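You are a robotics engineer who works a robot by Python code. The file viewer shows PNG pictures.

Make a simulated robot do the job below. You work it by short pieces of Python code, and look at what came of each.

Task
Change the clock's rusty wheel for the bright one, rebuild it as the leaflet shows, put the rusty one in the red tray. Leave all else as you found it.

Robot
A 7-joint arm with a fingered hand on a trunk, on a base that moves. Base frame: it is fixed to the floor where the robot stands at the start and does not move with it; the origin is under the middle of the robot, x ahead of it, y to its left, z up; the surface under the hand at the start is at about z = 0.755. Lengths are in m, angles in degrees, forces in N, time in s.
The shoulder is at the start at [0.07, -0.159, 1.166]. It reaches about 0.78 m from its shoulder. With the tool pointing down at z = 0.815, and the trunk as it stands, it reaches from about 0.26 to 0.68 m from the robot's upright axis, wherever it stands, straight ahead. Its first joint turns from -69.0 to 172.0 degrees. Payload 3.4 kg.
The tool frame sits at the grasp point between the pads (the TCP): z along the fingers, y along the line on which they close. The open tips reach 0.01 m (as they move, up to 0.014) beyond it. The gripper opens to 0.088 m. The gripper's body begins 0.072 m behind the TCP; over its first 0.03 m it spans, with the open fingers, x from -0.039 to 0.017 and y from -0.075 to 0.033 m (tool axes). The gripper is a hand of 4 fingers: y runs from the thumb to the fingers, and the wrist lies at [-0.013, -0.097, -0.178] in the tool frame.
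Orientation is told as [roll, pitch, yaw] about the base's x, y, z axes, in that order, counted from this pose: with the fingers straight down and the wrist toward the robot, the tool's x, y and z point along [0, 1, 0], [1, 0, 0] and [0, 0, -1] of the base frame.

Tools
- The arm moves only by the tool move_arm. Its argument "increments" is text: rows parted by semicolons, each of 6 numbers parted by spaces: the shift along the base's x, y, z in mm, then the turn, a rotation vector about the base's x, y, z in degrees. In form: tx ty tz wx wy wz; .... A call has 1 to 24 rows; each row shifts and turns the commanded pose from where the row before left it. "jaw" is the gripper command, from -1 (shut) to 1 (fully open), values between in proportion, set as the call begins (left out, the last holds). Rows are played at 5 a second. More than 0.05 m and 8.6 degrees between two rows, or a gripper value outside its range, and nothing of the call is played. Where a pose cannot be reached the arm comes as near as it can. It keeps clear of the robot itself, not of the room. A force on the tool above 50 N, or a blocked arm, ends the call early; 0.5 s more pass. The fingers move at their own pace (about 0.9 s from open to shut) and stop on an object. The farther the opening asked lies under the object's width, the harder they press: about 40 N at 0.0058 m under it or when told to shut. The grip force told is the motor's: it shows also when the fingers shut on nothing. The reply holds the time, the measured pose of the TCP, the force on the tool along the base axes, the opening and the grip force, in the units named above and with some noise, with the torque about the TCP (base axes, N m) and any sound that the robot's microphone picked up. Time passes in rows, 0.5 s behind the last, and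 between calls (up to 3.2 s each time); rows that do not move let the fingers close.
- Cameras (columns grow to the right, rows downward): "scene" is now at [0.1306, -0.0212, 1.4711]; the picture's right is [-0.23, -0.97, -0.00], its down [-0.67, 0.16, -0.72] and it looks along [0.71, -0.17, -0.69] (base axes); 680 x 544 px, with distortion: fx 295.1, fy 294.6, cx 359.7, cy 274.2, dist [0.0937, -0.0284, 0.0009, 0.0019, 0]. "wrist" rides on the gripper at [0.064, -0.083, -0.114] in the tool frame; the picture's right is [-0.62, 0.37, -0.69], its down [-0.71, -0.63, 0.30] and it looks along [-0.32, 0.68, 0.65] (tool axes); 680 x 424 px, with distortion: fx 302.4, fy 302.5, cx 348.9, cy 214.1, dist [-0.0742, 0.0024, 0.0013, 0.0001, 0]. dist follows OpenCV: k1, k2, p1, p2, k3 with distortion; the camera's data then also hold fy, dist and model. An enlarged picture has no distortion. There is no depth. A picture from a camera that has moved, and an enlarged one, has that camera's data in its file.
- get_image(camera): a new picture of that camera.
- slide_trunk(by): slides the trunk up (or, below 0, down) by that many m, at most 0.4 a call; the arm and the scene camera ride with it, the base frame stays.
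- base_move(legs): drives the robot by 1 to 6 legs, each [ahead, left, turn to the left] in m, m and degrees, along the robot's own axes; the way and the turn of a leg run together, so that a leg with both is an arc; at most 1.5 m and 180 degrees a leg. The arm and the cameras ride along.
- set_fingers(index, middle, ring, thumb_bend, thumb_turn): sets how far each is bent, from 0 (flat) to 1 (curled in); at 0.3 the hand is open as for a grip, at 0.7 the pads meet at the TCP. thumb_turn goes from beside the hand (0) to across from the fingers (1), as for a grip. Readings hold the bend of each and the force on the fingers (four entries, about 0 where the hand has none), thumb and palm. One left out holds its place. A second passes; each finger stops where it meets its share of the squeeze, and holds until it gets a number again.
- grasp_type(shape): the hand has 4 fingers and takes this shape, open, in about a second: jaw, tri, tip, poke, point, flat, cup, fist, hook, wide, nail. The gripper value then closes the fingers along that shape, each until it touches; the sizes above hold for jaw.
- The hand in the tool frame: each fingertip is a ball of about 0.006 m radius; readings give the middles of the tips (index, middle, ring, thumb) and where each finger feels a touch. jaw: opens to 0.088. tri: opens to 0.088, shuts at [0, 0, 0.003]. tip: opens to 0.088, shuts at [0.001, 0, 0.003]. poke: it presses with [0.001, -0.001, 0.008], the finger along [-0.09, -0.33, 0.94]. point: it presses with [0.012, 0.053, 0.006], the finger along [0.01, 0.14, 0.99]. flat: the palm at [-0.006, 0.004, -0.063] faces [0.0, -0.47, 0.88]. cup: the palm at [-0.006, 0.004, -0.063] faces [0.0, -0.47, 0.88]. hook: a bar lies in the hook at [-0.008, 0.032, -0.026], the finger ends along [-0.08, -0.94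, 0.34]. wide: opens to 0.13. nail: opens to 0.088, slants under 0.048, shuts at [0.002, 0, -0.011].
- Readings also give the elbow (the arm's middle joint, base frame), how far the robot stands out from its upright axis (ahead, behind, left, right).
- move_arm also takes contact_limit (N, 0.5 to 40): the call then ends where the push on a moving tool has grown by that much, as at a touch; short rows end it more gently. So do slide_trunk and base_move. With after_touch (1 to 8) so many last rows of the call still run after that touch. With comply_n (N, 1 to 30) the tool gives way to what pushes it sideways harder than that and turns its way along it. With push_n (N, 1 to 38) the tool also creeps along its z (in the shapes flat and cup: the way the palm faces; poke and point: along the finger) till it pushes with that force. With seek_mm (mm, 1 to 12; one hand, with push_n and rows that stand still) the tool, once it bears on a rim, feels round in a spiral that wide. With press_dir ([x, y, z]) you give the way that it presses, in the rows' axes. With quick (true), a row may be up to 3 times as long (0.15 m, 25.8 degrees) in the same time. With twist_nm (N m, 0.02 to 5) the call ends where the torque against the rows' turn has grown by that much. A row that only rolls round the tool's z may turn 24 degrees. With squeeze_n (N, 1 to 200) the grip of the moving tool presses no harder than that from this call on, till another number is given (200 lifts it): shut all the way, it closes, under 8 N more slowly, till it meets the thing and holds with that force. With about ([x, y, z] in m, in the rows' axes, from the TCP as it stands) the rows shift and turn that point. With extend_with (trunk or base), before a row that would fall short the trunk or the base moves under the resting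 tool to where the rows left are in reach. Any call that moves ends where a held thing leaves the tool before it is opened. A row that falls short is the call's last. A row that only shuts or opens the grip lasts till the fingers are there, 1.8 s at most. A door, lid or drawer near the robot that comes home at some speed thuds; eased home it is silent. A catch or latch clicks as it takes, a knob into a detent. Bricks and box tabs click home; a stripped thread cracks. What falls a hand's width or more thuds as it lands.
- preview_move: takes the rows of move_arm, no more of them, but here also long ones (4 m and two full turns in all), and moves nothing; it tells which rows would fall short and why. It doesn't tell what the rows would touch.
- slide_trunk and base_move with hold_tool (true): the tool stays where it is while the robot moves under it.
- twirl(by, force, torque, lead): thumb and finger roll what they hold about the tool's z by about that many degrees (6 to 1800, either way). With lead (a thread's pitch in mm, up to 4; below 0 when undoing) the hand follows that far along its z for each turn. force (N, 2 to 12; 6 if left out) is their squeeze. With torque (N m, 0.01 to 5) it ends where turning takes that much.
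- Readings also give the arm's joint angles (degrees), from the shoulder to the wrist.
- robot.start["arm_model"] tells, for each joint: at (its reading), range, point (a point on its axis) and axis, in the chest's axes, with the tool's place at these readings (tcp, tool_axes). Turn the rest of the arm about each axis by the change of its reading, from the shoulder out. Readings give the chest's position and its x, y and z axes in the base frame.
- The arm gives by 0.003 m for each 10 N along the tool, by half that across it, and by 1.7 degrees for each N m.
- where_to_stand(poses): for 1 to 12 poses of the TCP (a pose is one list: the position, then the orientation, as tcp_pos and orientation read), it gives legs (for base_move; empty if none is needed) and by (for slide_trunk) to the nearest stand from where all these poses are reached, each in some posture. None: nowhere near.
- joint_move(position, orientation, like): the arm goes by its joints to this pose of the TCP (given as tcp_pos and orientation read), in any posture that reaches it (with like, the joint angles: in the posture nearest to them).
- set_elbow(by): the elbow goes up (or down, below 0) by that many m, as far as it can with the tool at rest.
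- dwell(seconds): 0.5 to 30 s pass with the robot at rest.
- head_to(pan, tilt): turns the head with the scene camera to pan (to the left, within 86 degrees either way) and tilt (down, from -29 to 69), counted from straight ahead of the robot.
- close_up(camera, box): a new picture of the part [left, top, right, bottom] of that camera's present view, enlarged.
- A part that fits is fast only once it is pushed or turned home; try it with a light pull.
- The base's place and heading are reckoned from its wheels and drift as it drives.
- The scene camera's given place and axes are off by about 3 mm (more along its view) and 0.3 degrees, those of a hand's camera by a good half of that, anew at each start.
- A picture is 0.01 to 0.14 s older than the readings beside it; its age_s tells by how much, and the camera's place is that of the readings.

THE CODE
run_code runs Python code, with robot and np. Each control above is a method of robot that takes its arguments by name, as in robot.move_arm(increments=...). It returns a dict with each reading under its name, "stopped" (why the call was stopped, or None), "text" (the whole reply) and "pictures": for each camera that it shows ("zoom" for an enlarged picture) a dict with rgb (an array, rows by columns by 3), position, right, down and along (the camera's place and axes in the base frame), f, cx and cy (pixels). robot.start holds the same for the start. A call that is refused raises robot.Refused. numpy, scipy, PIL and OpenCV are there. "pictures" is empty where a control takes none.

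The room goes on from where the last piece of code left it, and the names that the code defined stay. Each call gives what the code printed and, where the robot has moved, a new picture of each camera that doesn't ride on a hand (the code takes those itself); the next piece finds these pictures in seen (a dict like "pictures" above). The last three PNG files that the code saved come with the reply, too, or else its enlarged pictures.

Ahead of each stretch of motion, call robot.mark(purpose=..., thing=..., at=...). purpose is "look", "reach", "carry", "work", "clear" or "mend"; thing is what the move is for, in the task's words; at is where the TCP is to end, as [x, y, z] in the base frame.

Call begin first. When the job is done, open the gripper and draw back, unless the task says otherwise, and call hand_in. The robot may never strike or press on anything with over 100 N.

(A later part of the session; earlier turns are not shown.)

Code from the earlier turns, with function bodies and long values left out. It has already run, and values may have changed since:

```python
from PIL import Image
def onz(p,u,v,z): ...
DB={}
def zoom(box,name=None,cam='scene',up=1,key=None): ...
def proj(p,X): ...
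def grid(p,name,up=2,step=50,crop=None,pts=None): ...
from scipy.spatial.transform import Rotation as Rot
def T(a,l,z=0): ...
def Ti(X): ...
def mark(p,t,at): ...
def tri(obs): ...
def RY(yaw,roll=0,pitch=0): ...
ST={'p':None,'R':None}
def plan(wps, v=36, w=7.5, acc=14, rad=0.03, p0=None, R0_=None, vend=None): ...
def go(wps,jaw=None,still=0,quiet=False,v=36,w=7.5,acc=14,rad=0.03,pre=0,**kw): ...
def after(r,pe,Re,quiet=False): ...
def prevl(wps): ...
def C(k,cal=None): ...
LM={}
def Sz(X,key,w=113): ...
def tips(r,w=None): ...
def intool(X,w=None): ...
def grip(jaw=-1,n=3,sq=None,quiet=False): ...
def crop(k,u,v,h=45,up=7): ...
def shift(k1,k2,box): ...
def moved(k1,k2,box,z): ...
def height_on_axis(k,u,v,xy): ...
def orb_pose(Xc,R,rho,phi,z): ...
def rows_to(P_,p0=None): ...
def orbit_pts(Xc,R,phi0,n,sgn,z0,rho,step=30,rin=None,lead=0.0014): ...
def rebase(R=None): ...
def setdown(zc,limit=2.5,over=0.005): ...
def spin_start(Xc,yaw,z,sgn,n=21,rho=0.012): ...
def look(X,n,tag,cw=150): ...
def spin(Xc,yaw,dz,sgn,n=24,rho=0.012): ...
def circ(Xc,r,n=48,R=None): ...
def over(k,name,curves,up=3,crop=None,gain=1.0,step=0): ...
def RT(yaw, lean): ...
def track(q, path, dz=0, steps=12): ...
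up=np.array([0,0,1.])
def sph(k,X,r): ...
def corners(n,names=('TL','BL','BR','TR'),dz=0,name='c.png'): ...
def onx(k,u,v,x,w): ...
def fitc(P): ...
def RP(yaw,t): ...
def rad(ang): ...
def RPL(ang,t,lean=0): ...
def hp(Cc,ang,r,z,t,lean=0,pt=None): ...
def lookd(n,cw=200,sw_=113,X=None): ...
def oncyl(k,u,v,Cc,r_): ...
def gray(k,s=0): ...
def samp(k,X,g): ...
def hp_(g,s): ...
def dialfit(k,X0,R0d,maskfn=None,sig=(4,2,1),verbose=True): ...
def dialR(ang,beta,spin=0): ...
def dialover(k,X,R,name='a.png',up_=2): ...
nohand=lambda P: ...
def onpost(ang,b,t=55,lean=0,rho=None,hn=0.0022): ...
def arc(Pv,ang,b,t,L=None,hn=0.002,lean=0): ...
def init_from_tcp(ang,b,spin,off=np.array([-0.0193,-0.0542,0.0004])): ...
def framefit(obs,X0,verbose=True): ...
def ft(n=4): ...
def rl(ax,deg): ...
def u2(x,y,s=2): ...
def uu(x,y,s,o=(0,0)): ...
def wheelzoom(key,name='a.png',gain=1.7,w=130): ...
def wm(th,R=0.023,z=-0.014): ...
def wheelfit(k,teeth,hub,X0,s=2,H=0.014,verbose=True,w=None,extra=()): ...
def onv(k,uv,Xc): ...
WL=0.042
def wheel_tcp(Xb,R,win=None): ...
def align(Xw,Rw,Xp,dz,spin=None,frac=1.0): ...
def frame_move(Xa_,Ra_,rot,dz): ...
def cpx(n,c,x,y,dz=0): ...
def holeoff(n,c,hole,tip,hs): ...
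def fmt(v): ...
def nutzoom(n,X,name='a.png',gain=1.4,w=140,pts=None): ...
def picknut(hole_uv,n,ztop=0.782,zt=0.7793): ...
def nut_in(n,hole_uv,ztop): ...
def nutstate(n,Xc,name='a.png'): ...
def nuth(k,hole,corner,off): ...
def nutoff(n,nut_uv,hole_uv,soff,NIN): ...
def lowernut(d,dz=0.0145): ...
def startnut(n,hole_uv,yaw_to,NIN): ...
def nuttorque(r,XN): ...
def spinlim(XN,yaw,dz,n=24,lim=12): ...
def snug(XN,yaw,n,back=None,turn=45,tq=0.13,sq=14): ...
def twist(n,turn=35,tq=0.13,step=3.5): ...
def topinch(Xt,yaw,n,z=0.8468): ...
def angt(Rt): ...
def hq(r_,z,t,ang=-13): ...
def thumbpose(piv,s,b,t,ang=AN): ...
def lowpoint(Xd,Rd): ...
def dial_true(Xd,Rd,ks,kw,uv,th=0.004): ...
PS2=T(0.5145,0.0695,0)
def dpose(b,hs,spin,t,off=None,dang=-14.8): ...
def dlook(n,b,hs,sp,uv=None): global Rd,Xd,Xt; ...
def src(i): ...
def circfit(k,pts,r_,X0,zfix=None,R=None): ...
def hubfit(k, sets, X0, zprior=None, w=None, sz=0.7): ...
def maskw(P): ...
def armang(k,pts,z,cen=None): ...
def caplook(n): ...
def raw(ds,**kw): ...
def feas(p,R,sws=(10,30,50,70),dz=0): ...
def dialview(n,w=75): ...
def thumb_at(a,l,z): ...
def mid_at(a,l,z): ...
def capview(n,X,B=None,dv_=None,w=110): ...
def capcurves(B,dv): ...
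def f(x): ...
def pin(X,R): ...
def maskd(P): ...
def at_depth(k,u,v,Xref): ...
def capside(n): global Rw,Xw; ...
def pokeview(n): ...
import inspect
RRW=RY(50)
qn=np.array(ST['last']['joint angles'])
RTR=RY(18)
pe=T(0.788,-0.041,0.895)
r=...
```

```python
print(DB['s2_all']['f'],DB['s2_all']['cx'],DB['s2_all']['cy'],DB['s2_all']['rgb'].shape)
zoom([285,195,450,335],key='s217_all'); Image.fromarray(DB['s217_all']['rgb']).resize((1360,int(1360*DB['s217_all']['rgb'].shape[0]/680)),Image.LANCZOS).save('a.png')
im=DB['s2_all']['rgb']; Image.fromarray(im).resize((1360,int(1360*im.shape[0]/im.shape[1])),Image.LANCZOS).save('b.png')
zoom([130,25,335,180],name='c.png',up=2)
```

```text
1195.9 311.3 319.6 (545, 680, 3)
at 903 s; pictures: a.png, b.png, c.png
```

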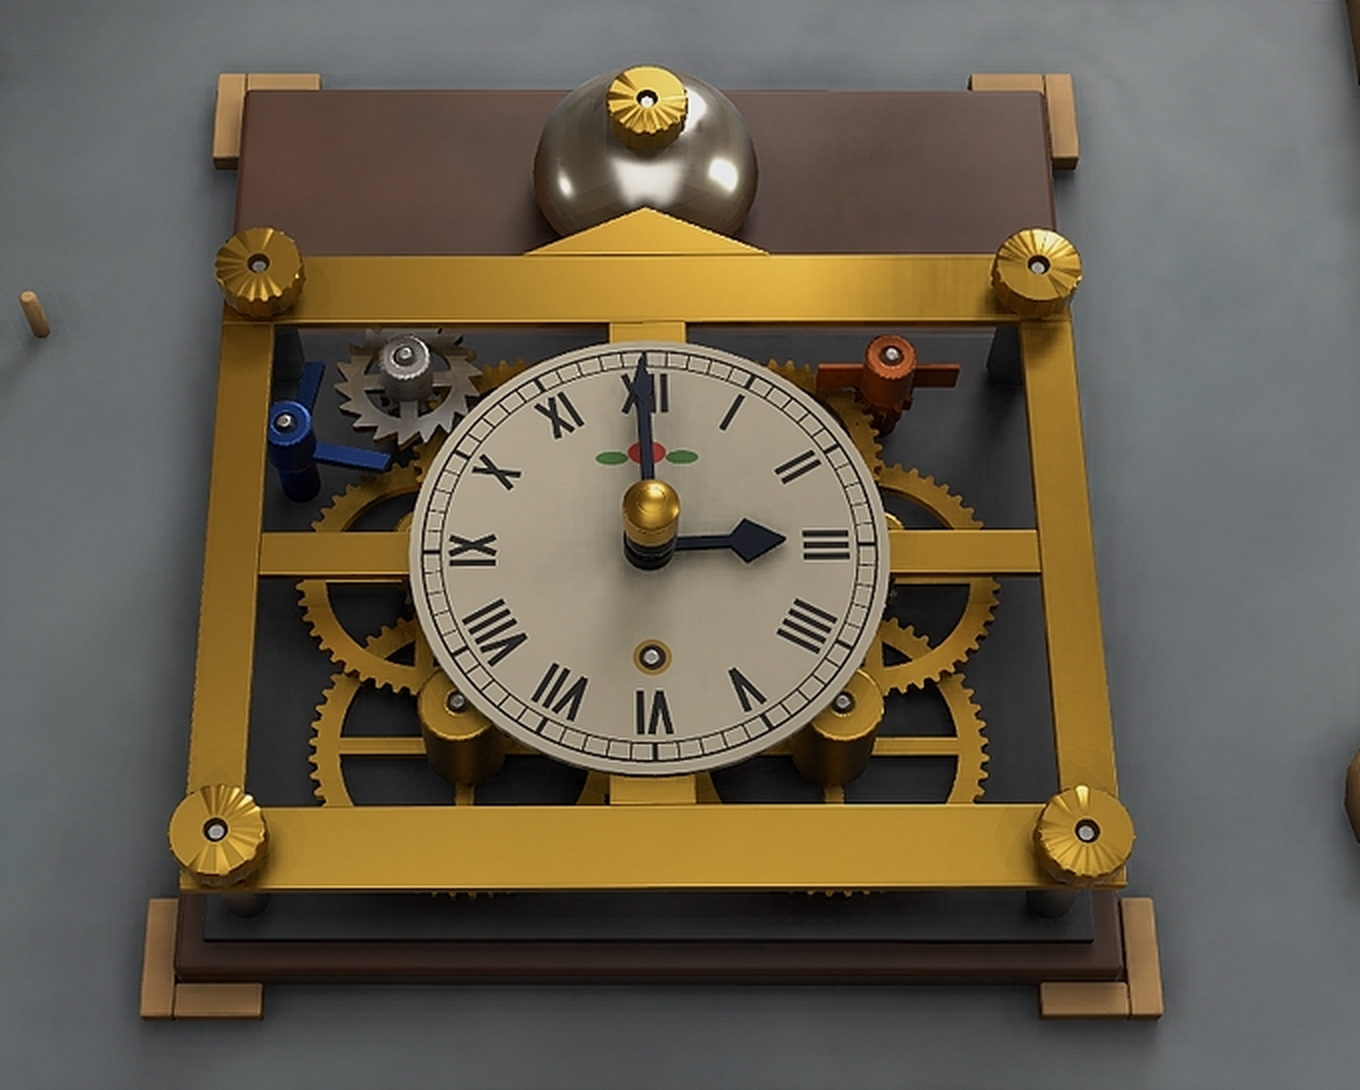

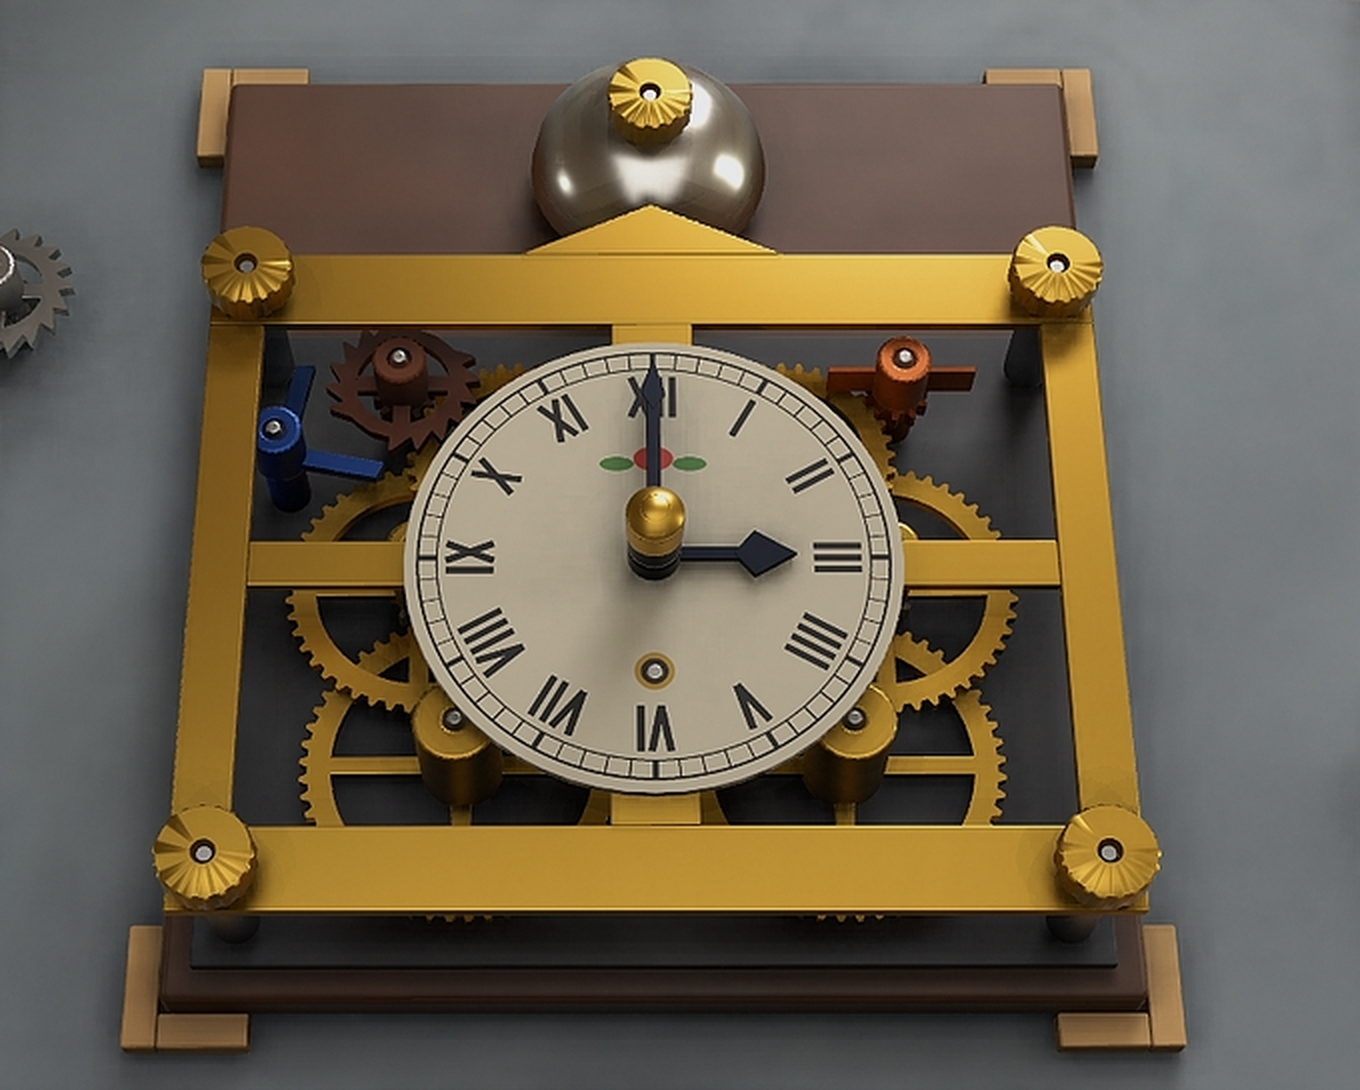

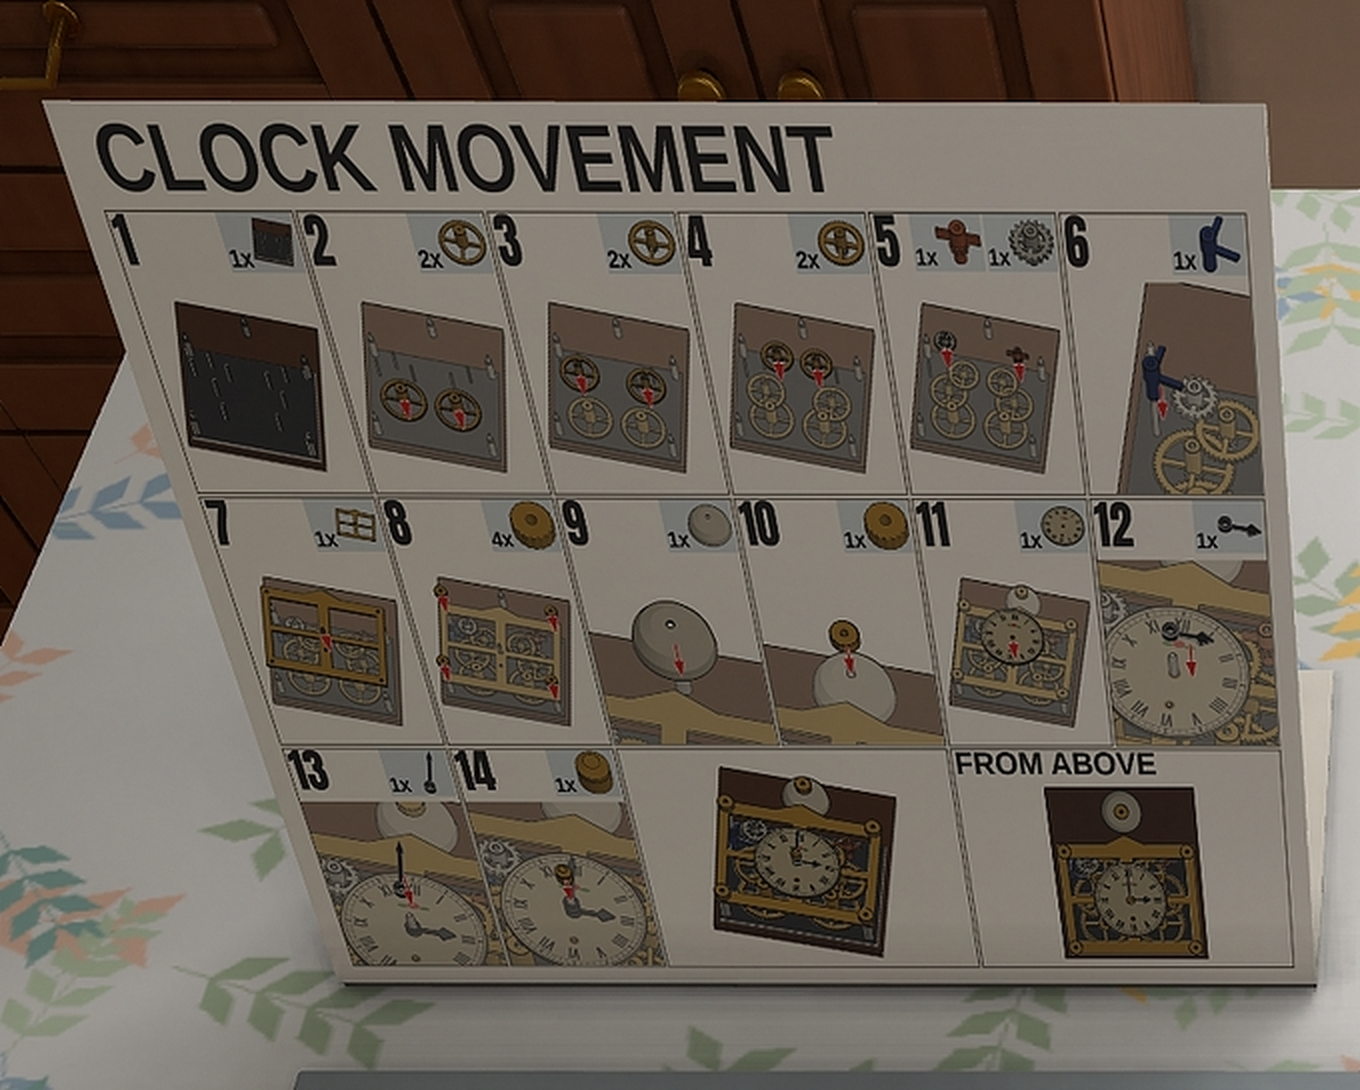

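```python
print([ (k,round(DB[k]['f'])) for k in DB if k.startswith(('s2_','s3_','s4_','s5_','w3','w4','w5')) and len(k)<12][:60])
zoom([335,228,395,298],key='s217_d'); grid(DB['s217_d'],'a.png',up=2,step=50)
def rect(key,z,c=PS2,half=0.07,res=0.0001,gain=1.0):
    p=C(key); n=int(2*half/res); aa,ll=np.meshgrid(np.linspace(half,-half,n),np.linspace(half,-half,n),indexing='ij')
    X=np.r_[c[:2],z]+aa.reshape(-1,1)*T(1,0,0)+ll.reshape(-1,1)*T(0,1,0)
    uv=proj(p,X).astype(np.float32).reshape(n,n,2)
    import cv2
    return cv2.remap(DB[key]['rgb'],uv[...,0],uv[...,1],cv2.INTER_CUBIC)
print(PS2, Ti(PS2))
```

```text
[('s2_all', 1196), ('s2_tl', 1782), ('s2_tr', 1786), ('s2_bl', 1782), ('s2_br', 1786), ('s2_bright', 1798), ('s2_rest', 1803), ('s2_rails', 1810), ('s2_tray', 1805), ('s3_tl', 1782), ('s3_tr', 1786), ('s3_br', 1786), ('s3_bl', 1782), ('s4_tr', 1790), ('w3', 302), ('w3_tr', 1348), ('s5_tr', 1792), ('w4_tr', 1350), ('w5_tr', 1348), ('w30', 302), ('w30_bl', 1361), ('w31', 302), ('w31_n', 1347), ('w32', 302), ('w32_n', 1347), ('w33', 302), ('w33_c', 1114), ('w34', 302), ('w34_c', 1123), ('w35', 302), ('w35_c', 1123), ('w36', 302), ('w36_n', 1347), ('w37', 302), ('w37_n', 1347), ('w38', 302), ('w38_c', 1342), ('w39', 302), ('w39_c', 1353), ('w40_c', 1348), ('w41', 302), ('w41_h', 1341), ('w42', 302), ('w42_h', 1347), ('w43', 302), ('w43_h', 1347), ('w44', 302), ('w44_h', 1348), ('w46', 302), ('w46_c', 990), ('w47', 302), ('w47_c', 1766), ('w48', 302), ('w48_c', 1771), ('w49', 302), ('w49_c', 1766), ('w50', 302), ('w50_c', 1763), ('w51', 302), ('w51_c', 1766)]
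[ 0.51841644 -0.02801596  0.        ] [0.5145 0.0695 0.    ]
at 903 s; pictures: a.png
```

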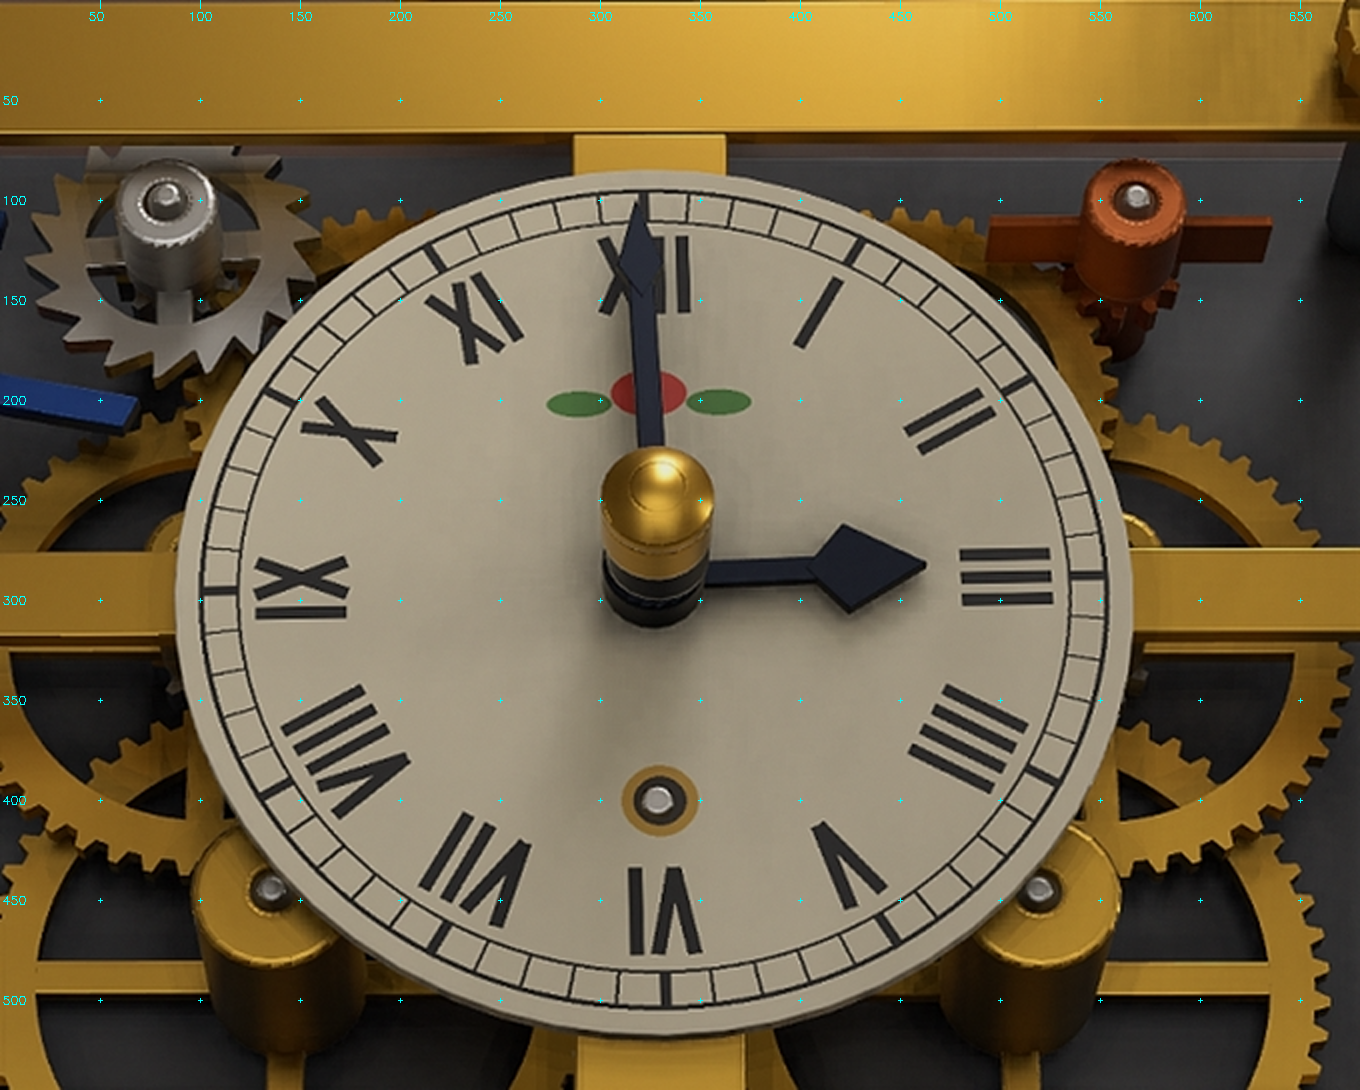

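```python
import cv2
A=rect('s2_all',0.838,half=0.075,res=0.0002); B=rect('s217_all',0.838,half=0.075,res=0.0002)
ga=cv2.cvtColor(A,cv2.COLOR_RGB2GRAY).astype(np.float32); gb=cv2.cvtColor(B,cv2.COLOR_RGB2GRAY).astype(np.float32)
n=A.shape[0]; yy,xx=np.mgrid[:n,:n]; rr=np.hypot(xx-n/2,yy-n/2)*0.2
mask=((rr>20)&(rr<66)&~((abs(xx-n/2)<40)&(yy<n/2))&~((abs(yy-n/2)<60)&(xx>n/2)&(rr<42))).astype(np.uint8)
Wm=np.eye(2,3,dtype=np.float32)
cc,Wm=cv2.findTransformECC(ga,gb,Wm,cv2.MOTION_AFFINE,(3,200,1e-6),mask,5); print(cc,Wm)
B2=cv2.warpAffine(B,Wm,(n,n),flags=cv2.INTER_CUBIC|cv2.WARP_INVERSE_MAP)
Image.fromarray(np.hstack([A,B2])).save('a.png')
g2=cv2.cvtColor(B2,cv2.COLOR_RGB2GRAY); g1=ga.astype(np.uint8)
Image.fromarray(np.dstack([g1,g2,g2])).resize((1300,1300),Image.LANCZOS).save('b.png')
```

```text
0.9850702192620214 [[ 0.99978864  0.01820179 -9.155517  ]
 [-0.01809078  0.9998181  13.687654  ]]
at 903 s; pictures: a.png, b.png
```

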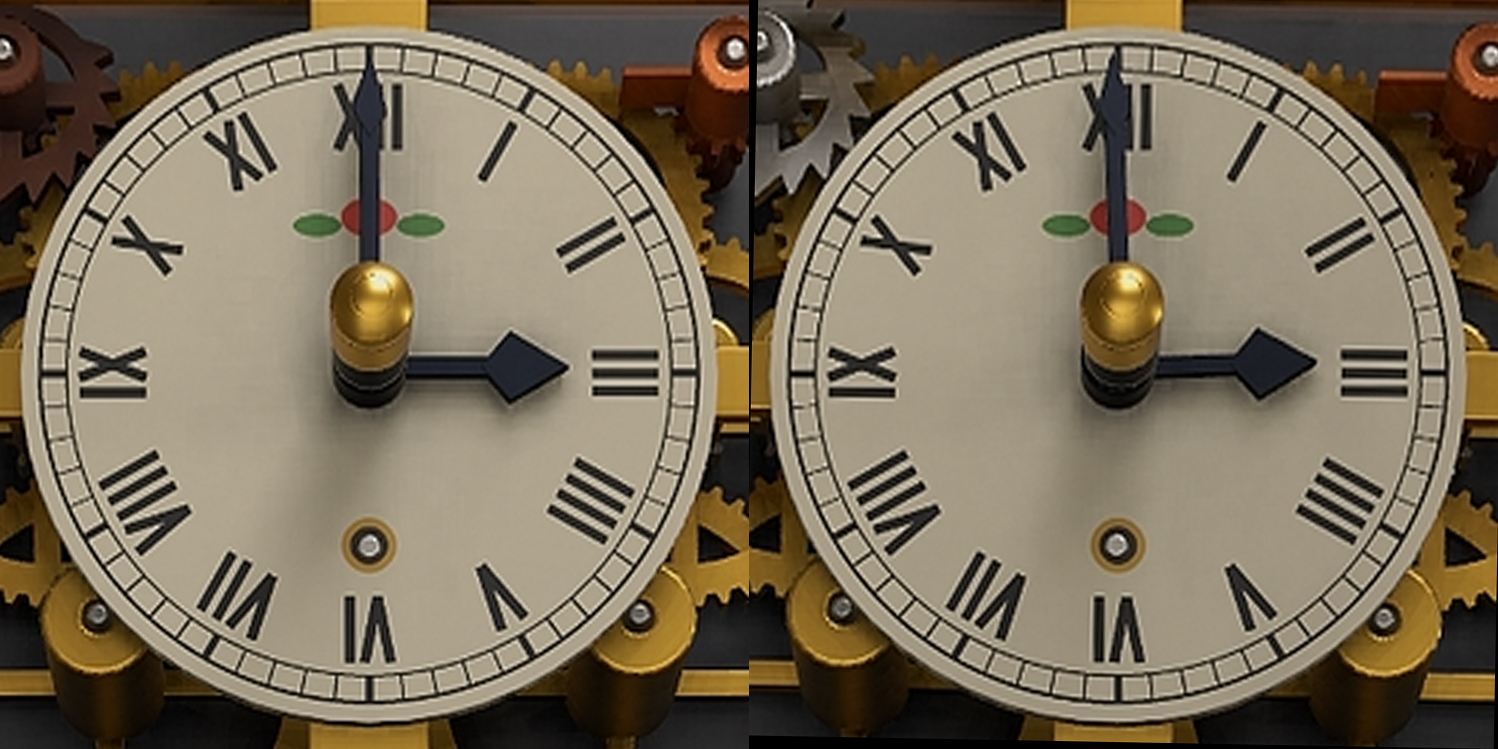

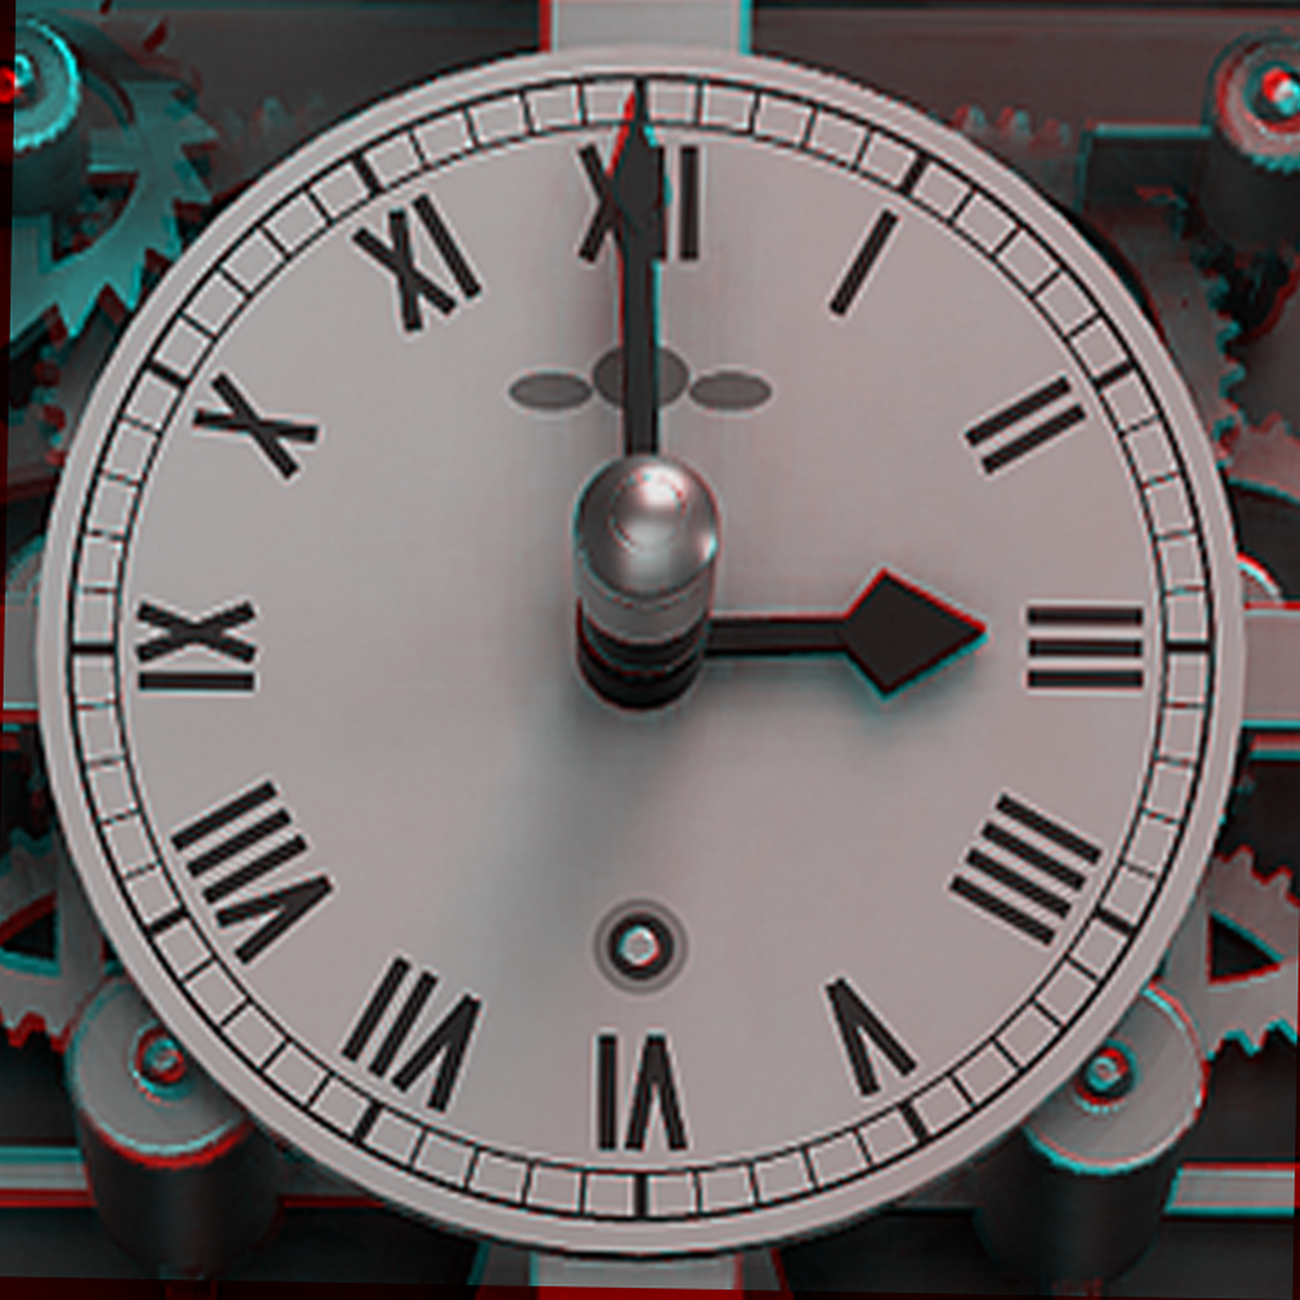

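```python
r=robot.base_move(legs=[[0.14,0,0]]); print(r['text'])
after(r,None,None); ST['R']=RTR if np.degrees(Rot.from_matrix(ST['R']@RTR.T).magnitude())<1.0 else ST['R']
DB['w218']=ST['w']
Sz(T(0.935,-0.041,0.79),'s218_t',w=130); grid(DB['s218_t'],'b.png',up=2,step=50)
grid(DB['w218'],'a.png',up=2,step=50)
```

```text
clock: 904.9
tcp_pos: [0.9077, -0.2152, 0.8943]
orientation: [0.2, 0.4, 7.3]
wrist_force: [0.0, -0.6, -0.7]
wrist_torque: [0.02, 0.01, 0.02]
grip_width: 0.0066
grip_force: 3.7
shape: tri
bend: [0.69, 0.66, 1.0, 0.66, 1.0]
finger forces: [1.9, 2.9, 0.1, 0.0, 3.9, 0.0]
fingertips: [[0.0064, 0.0067, 0.0031], [-0.0081, 0.0105, 0.0035], [-0.0208, -0.004, -0.0528], [-0.001, -0.011, 0.0029]]
touch: [[0.004, 0.0047, 0.0026], [-0.0065, 0.0063, 0.0031], -, [-0.001, -0.0073, 0.0028]]
joint angles: [89.4, 28.7, 69.7, 57.6, -88.0, -36.5, 14.6]
elbow: [0.5347, -0.2909, 1.158]
trunk travel left (down, up): [-0.792, 0.048]
robot x, y, heading: [0.2682, 0.0358, -10.6]
stands out: [0.725, 0.25, 0.257, 0.343]
chest position: [0.2663, 0.0333, 1.1687]
chest axes: [[0.9822, -0.1881, -0.0021], [0.1881, 0.9822, 0.0011], [0.0019, -0.0015, 1.0]]
head pan, tilt: [0.0, 66.0]
table pose [931.6 -40.5 893.4] err None rot err None
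clock: 904.9 | wrist_force: [0.0, -0.6, -0.7] | wrist_torque: [0.02, 0.01, 0.02] | grip_width: 0.0066 | grip_force: 3.7 | finger forces: [1.9, 2.9, 0.1, 0.0, 3.9, 0.0] | joint angles: [89.4, 28.7, 69.7, 57.6, -88.0, -36.5, 14.6] | stopped: None
   > touch: [[0.004, 0.0047, 0.0026], [-0.0065, 0.0063, 0.0031], -, [-0.001, -0.0073, 0.0028]]
at 905 s; pictures: scene, b.png, a.png
```

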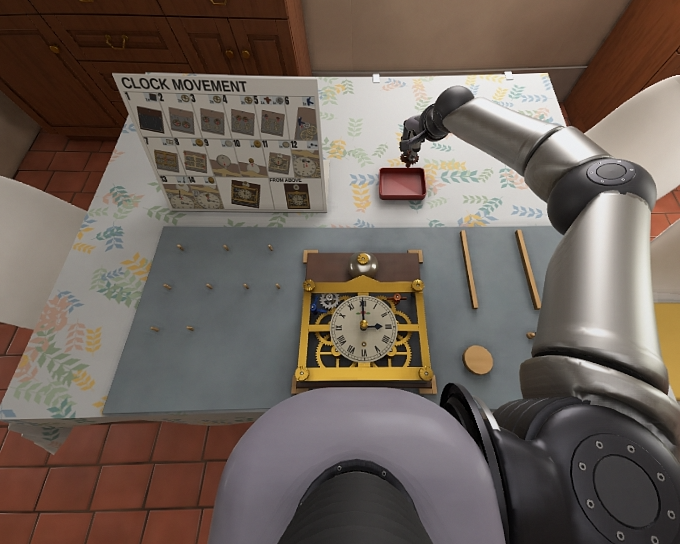

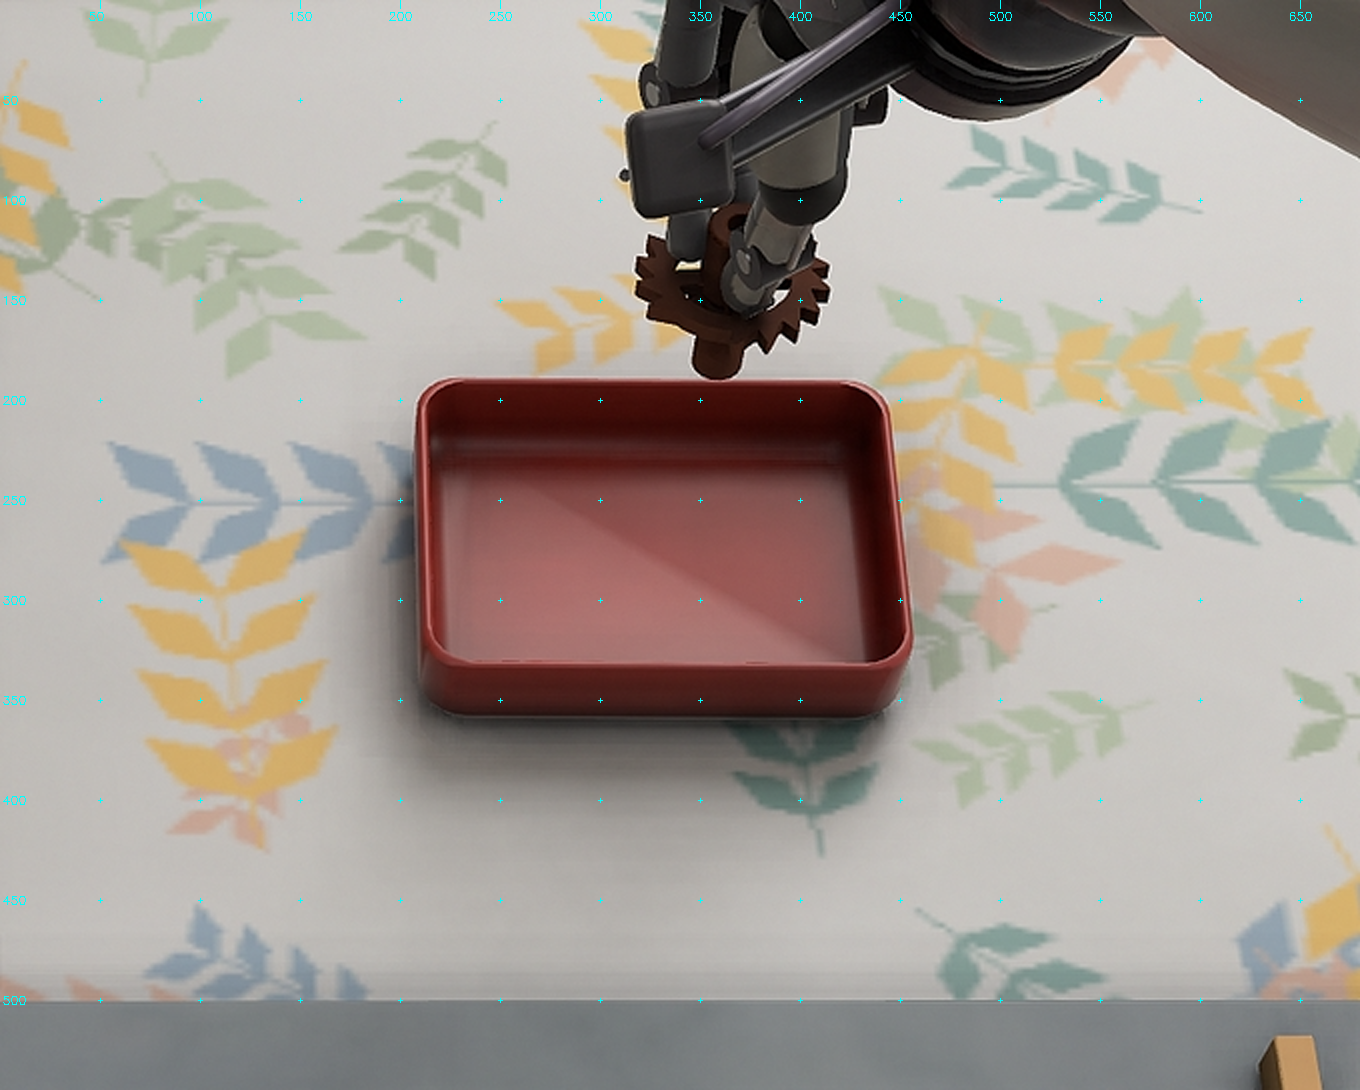

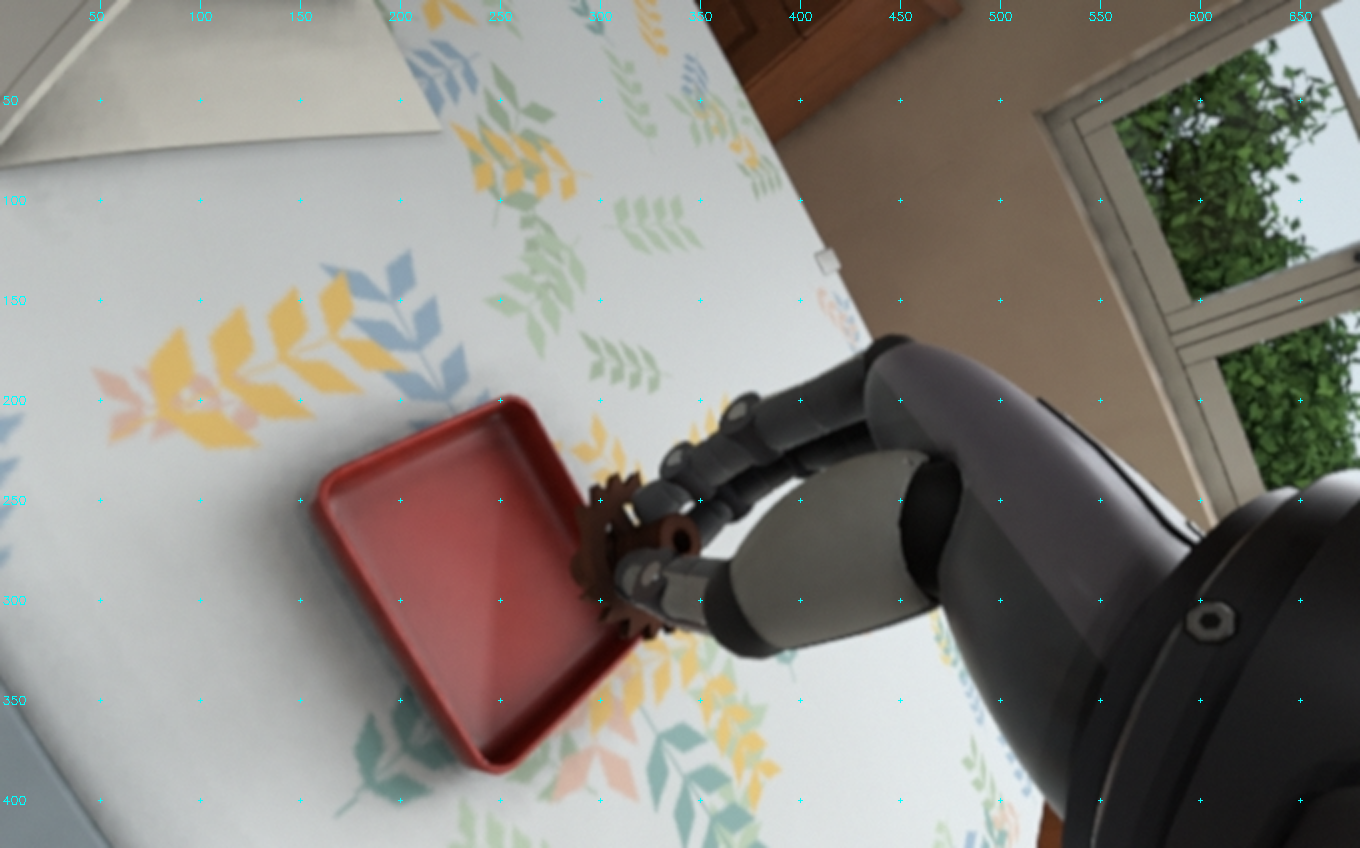

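```python
W=DB['w218']; Sx=C('s218_t')
for nm,w_,s_ in [('leaf stem',(168,408),(411,428)),('pink leaf',(47,184),(82,417)),('blue leaf',(160,131),(52,221)),('rim NL',(160,242),(217,326)),('rim NR',(245,384),(449,325)),('rim FL',(257,198),(214,195))]:
    X,e=tri([(W,*w_),(Sx,*s_)]); print(nm,(Ti(X)*1000).round(1),e)
for z in (0.785,0.79):
    print(z,[(Ti(onz(Sx,u,v,z))*1000).round(1) for u,v in [(335,333),(330,189),(209,260),(450,260)]])
wheelzoom('w218_w',gain=1.6)
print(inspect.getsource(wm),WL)
```

```text
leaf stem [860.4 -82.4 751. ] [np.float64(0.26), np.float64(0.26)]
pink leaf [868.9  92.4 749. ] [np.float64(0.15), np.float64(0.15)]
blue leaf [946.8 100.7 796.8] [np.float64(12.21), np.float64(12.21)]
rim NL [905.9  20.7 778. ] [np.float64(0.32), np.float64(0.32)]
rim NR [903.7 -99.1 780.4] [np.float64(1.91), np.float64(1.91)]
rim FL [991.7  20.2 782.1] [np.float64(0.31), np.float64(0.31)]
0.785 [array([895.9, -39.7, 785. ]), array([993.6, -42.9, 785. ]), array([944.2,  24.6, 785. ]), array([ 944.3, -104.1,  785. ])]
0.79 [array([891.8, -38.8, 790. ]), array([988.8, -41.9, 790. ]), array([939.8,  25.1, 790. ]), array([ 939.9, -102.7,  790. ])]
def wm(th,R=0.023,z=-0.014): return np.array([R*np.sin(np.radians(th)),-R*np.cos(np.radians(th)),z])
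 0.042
at 905 s; pictures: a.png
```

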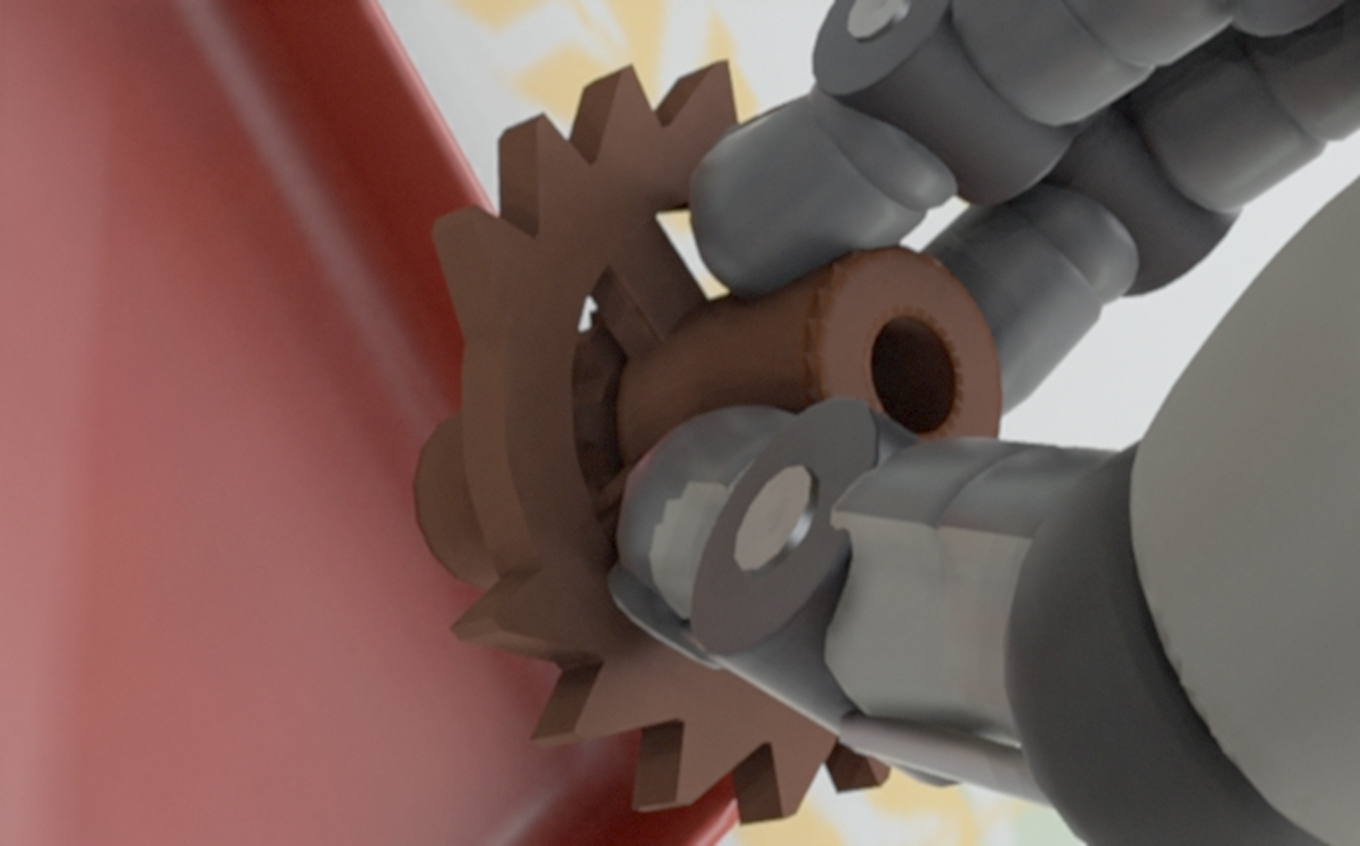

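```python
pt=T(0.945,-0.038,0.812)
print(prevl([(pt,None),(pt-up*0.025,None)]))
mark('carry','rusty wheel',pt-up*0.016)
r=go([(pt+up*0.03,None),(pt,None)],v=18,acc=7,rad=0.015,quiet=True); print(r['stopped'],r['wrist_force'],r['finger forces'])
if r['stopped'] is None:
    r=go([(pt-up*0.024,None)],v=2.0,acc=2,contact_limit=1.5); print(r['fingertips'],r.get('touch'))
    wheelzoom('w219_w',gain=1.3); DB['w219']=ST['w']; Sz(T(0.945,-0.040,0.78),'s219_t',w=100); grid(DB['s219_t'],'b.png',up=2,step=0)
```

```text
every row is in reach
None [0.0, -0.5, -0.8] [1.8, 2.9, 0.0, 0.1, 3.9, 0.0]
table pose [944.  -37.4 798.2] err [-1.   0.6 10.2] rot err [0.07 0.42 0.2 ]
clock: 909.4 | wrist_force: [-0.6, 0.3, 0.1] | wrist_torque: [0.03, -0.01, 0.03] | grip_width: 0.0067 | grip_force: 3.8 | finger forces: [1.9, 3.1, 0.1, 0.0, 4.1, 0.0] | joint angles: [74.3, 15.3, 74.3, 30.2, -76.5, -30.5, -5.9] | stopped: stopped in row 11: the force on the tool changed by as much as was asked; the commanded pose now lies on the row's line, as far along as the tool got
   > touch: [[0.004, 0.0039, 0.0019], [-0.0071, 0.0057, 0.0031], -, [-0.0012, -0.007, 0.0032]]
   > joints allow a turn about the tool's z of: [0.0, 0.0]
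   > stopped in row 11: the force on the tool changed by as much as was asked; the commanded pose now lies on the row's line, as far along as the tool got
[[0.0064, 0.0067, 0.0031], [-0.0081, 0.0105, 0.0035], [-0.0208, -0.004, -0.0528], [-0.001, -0.011, 0.0029]] [[0.004, 0.0039, 0.0019], [-0.0071, 0.0057, 0.0031], None, [-0.0012, -0.007, 0.0032]]
at 909 s; pictures: scene, a.png, b.png
```

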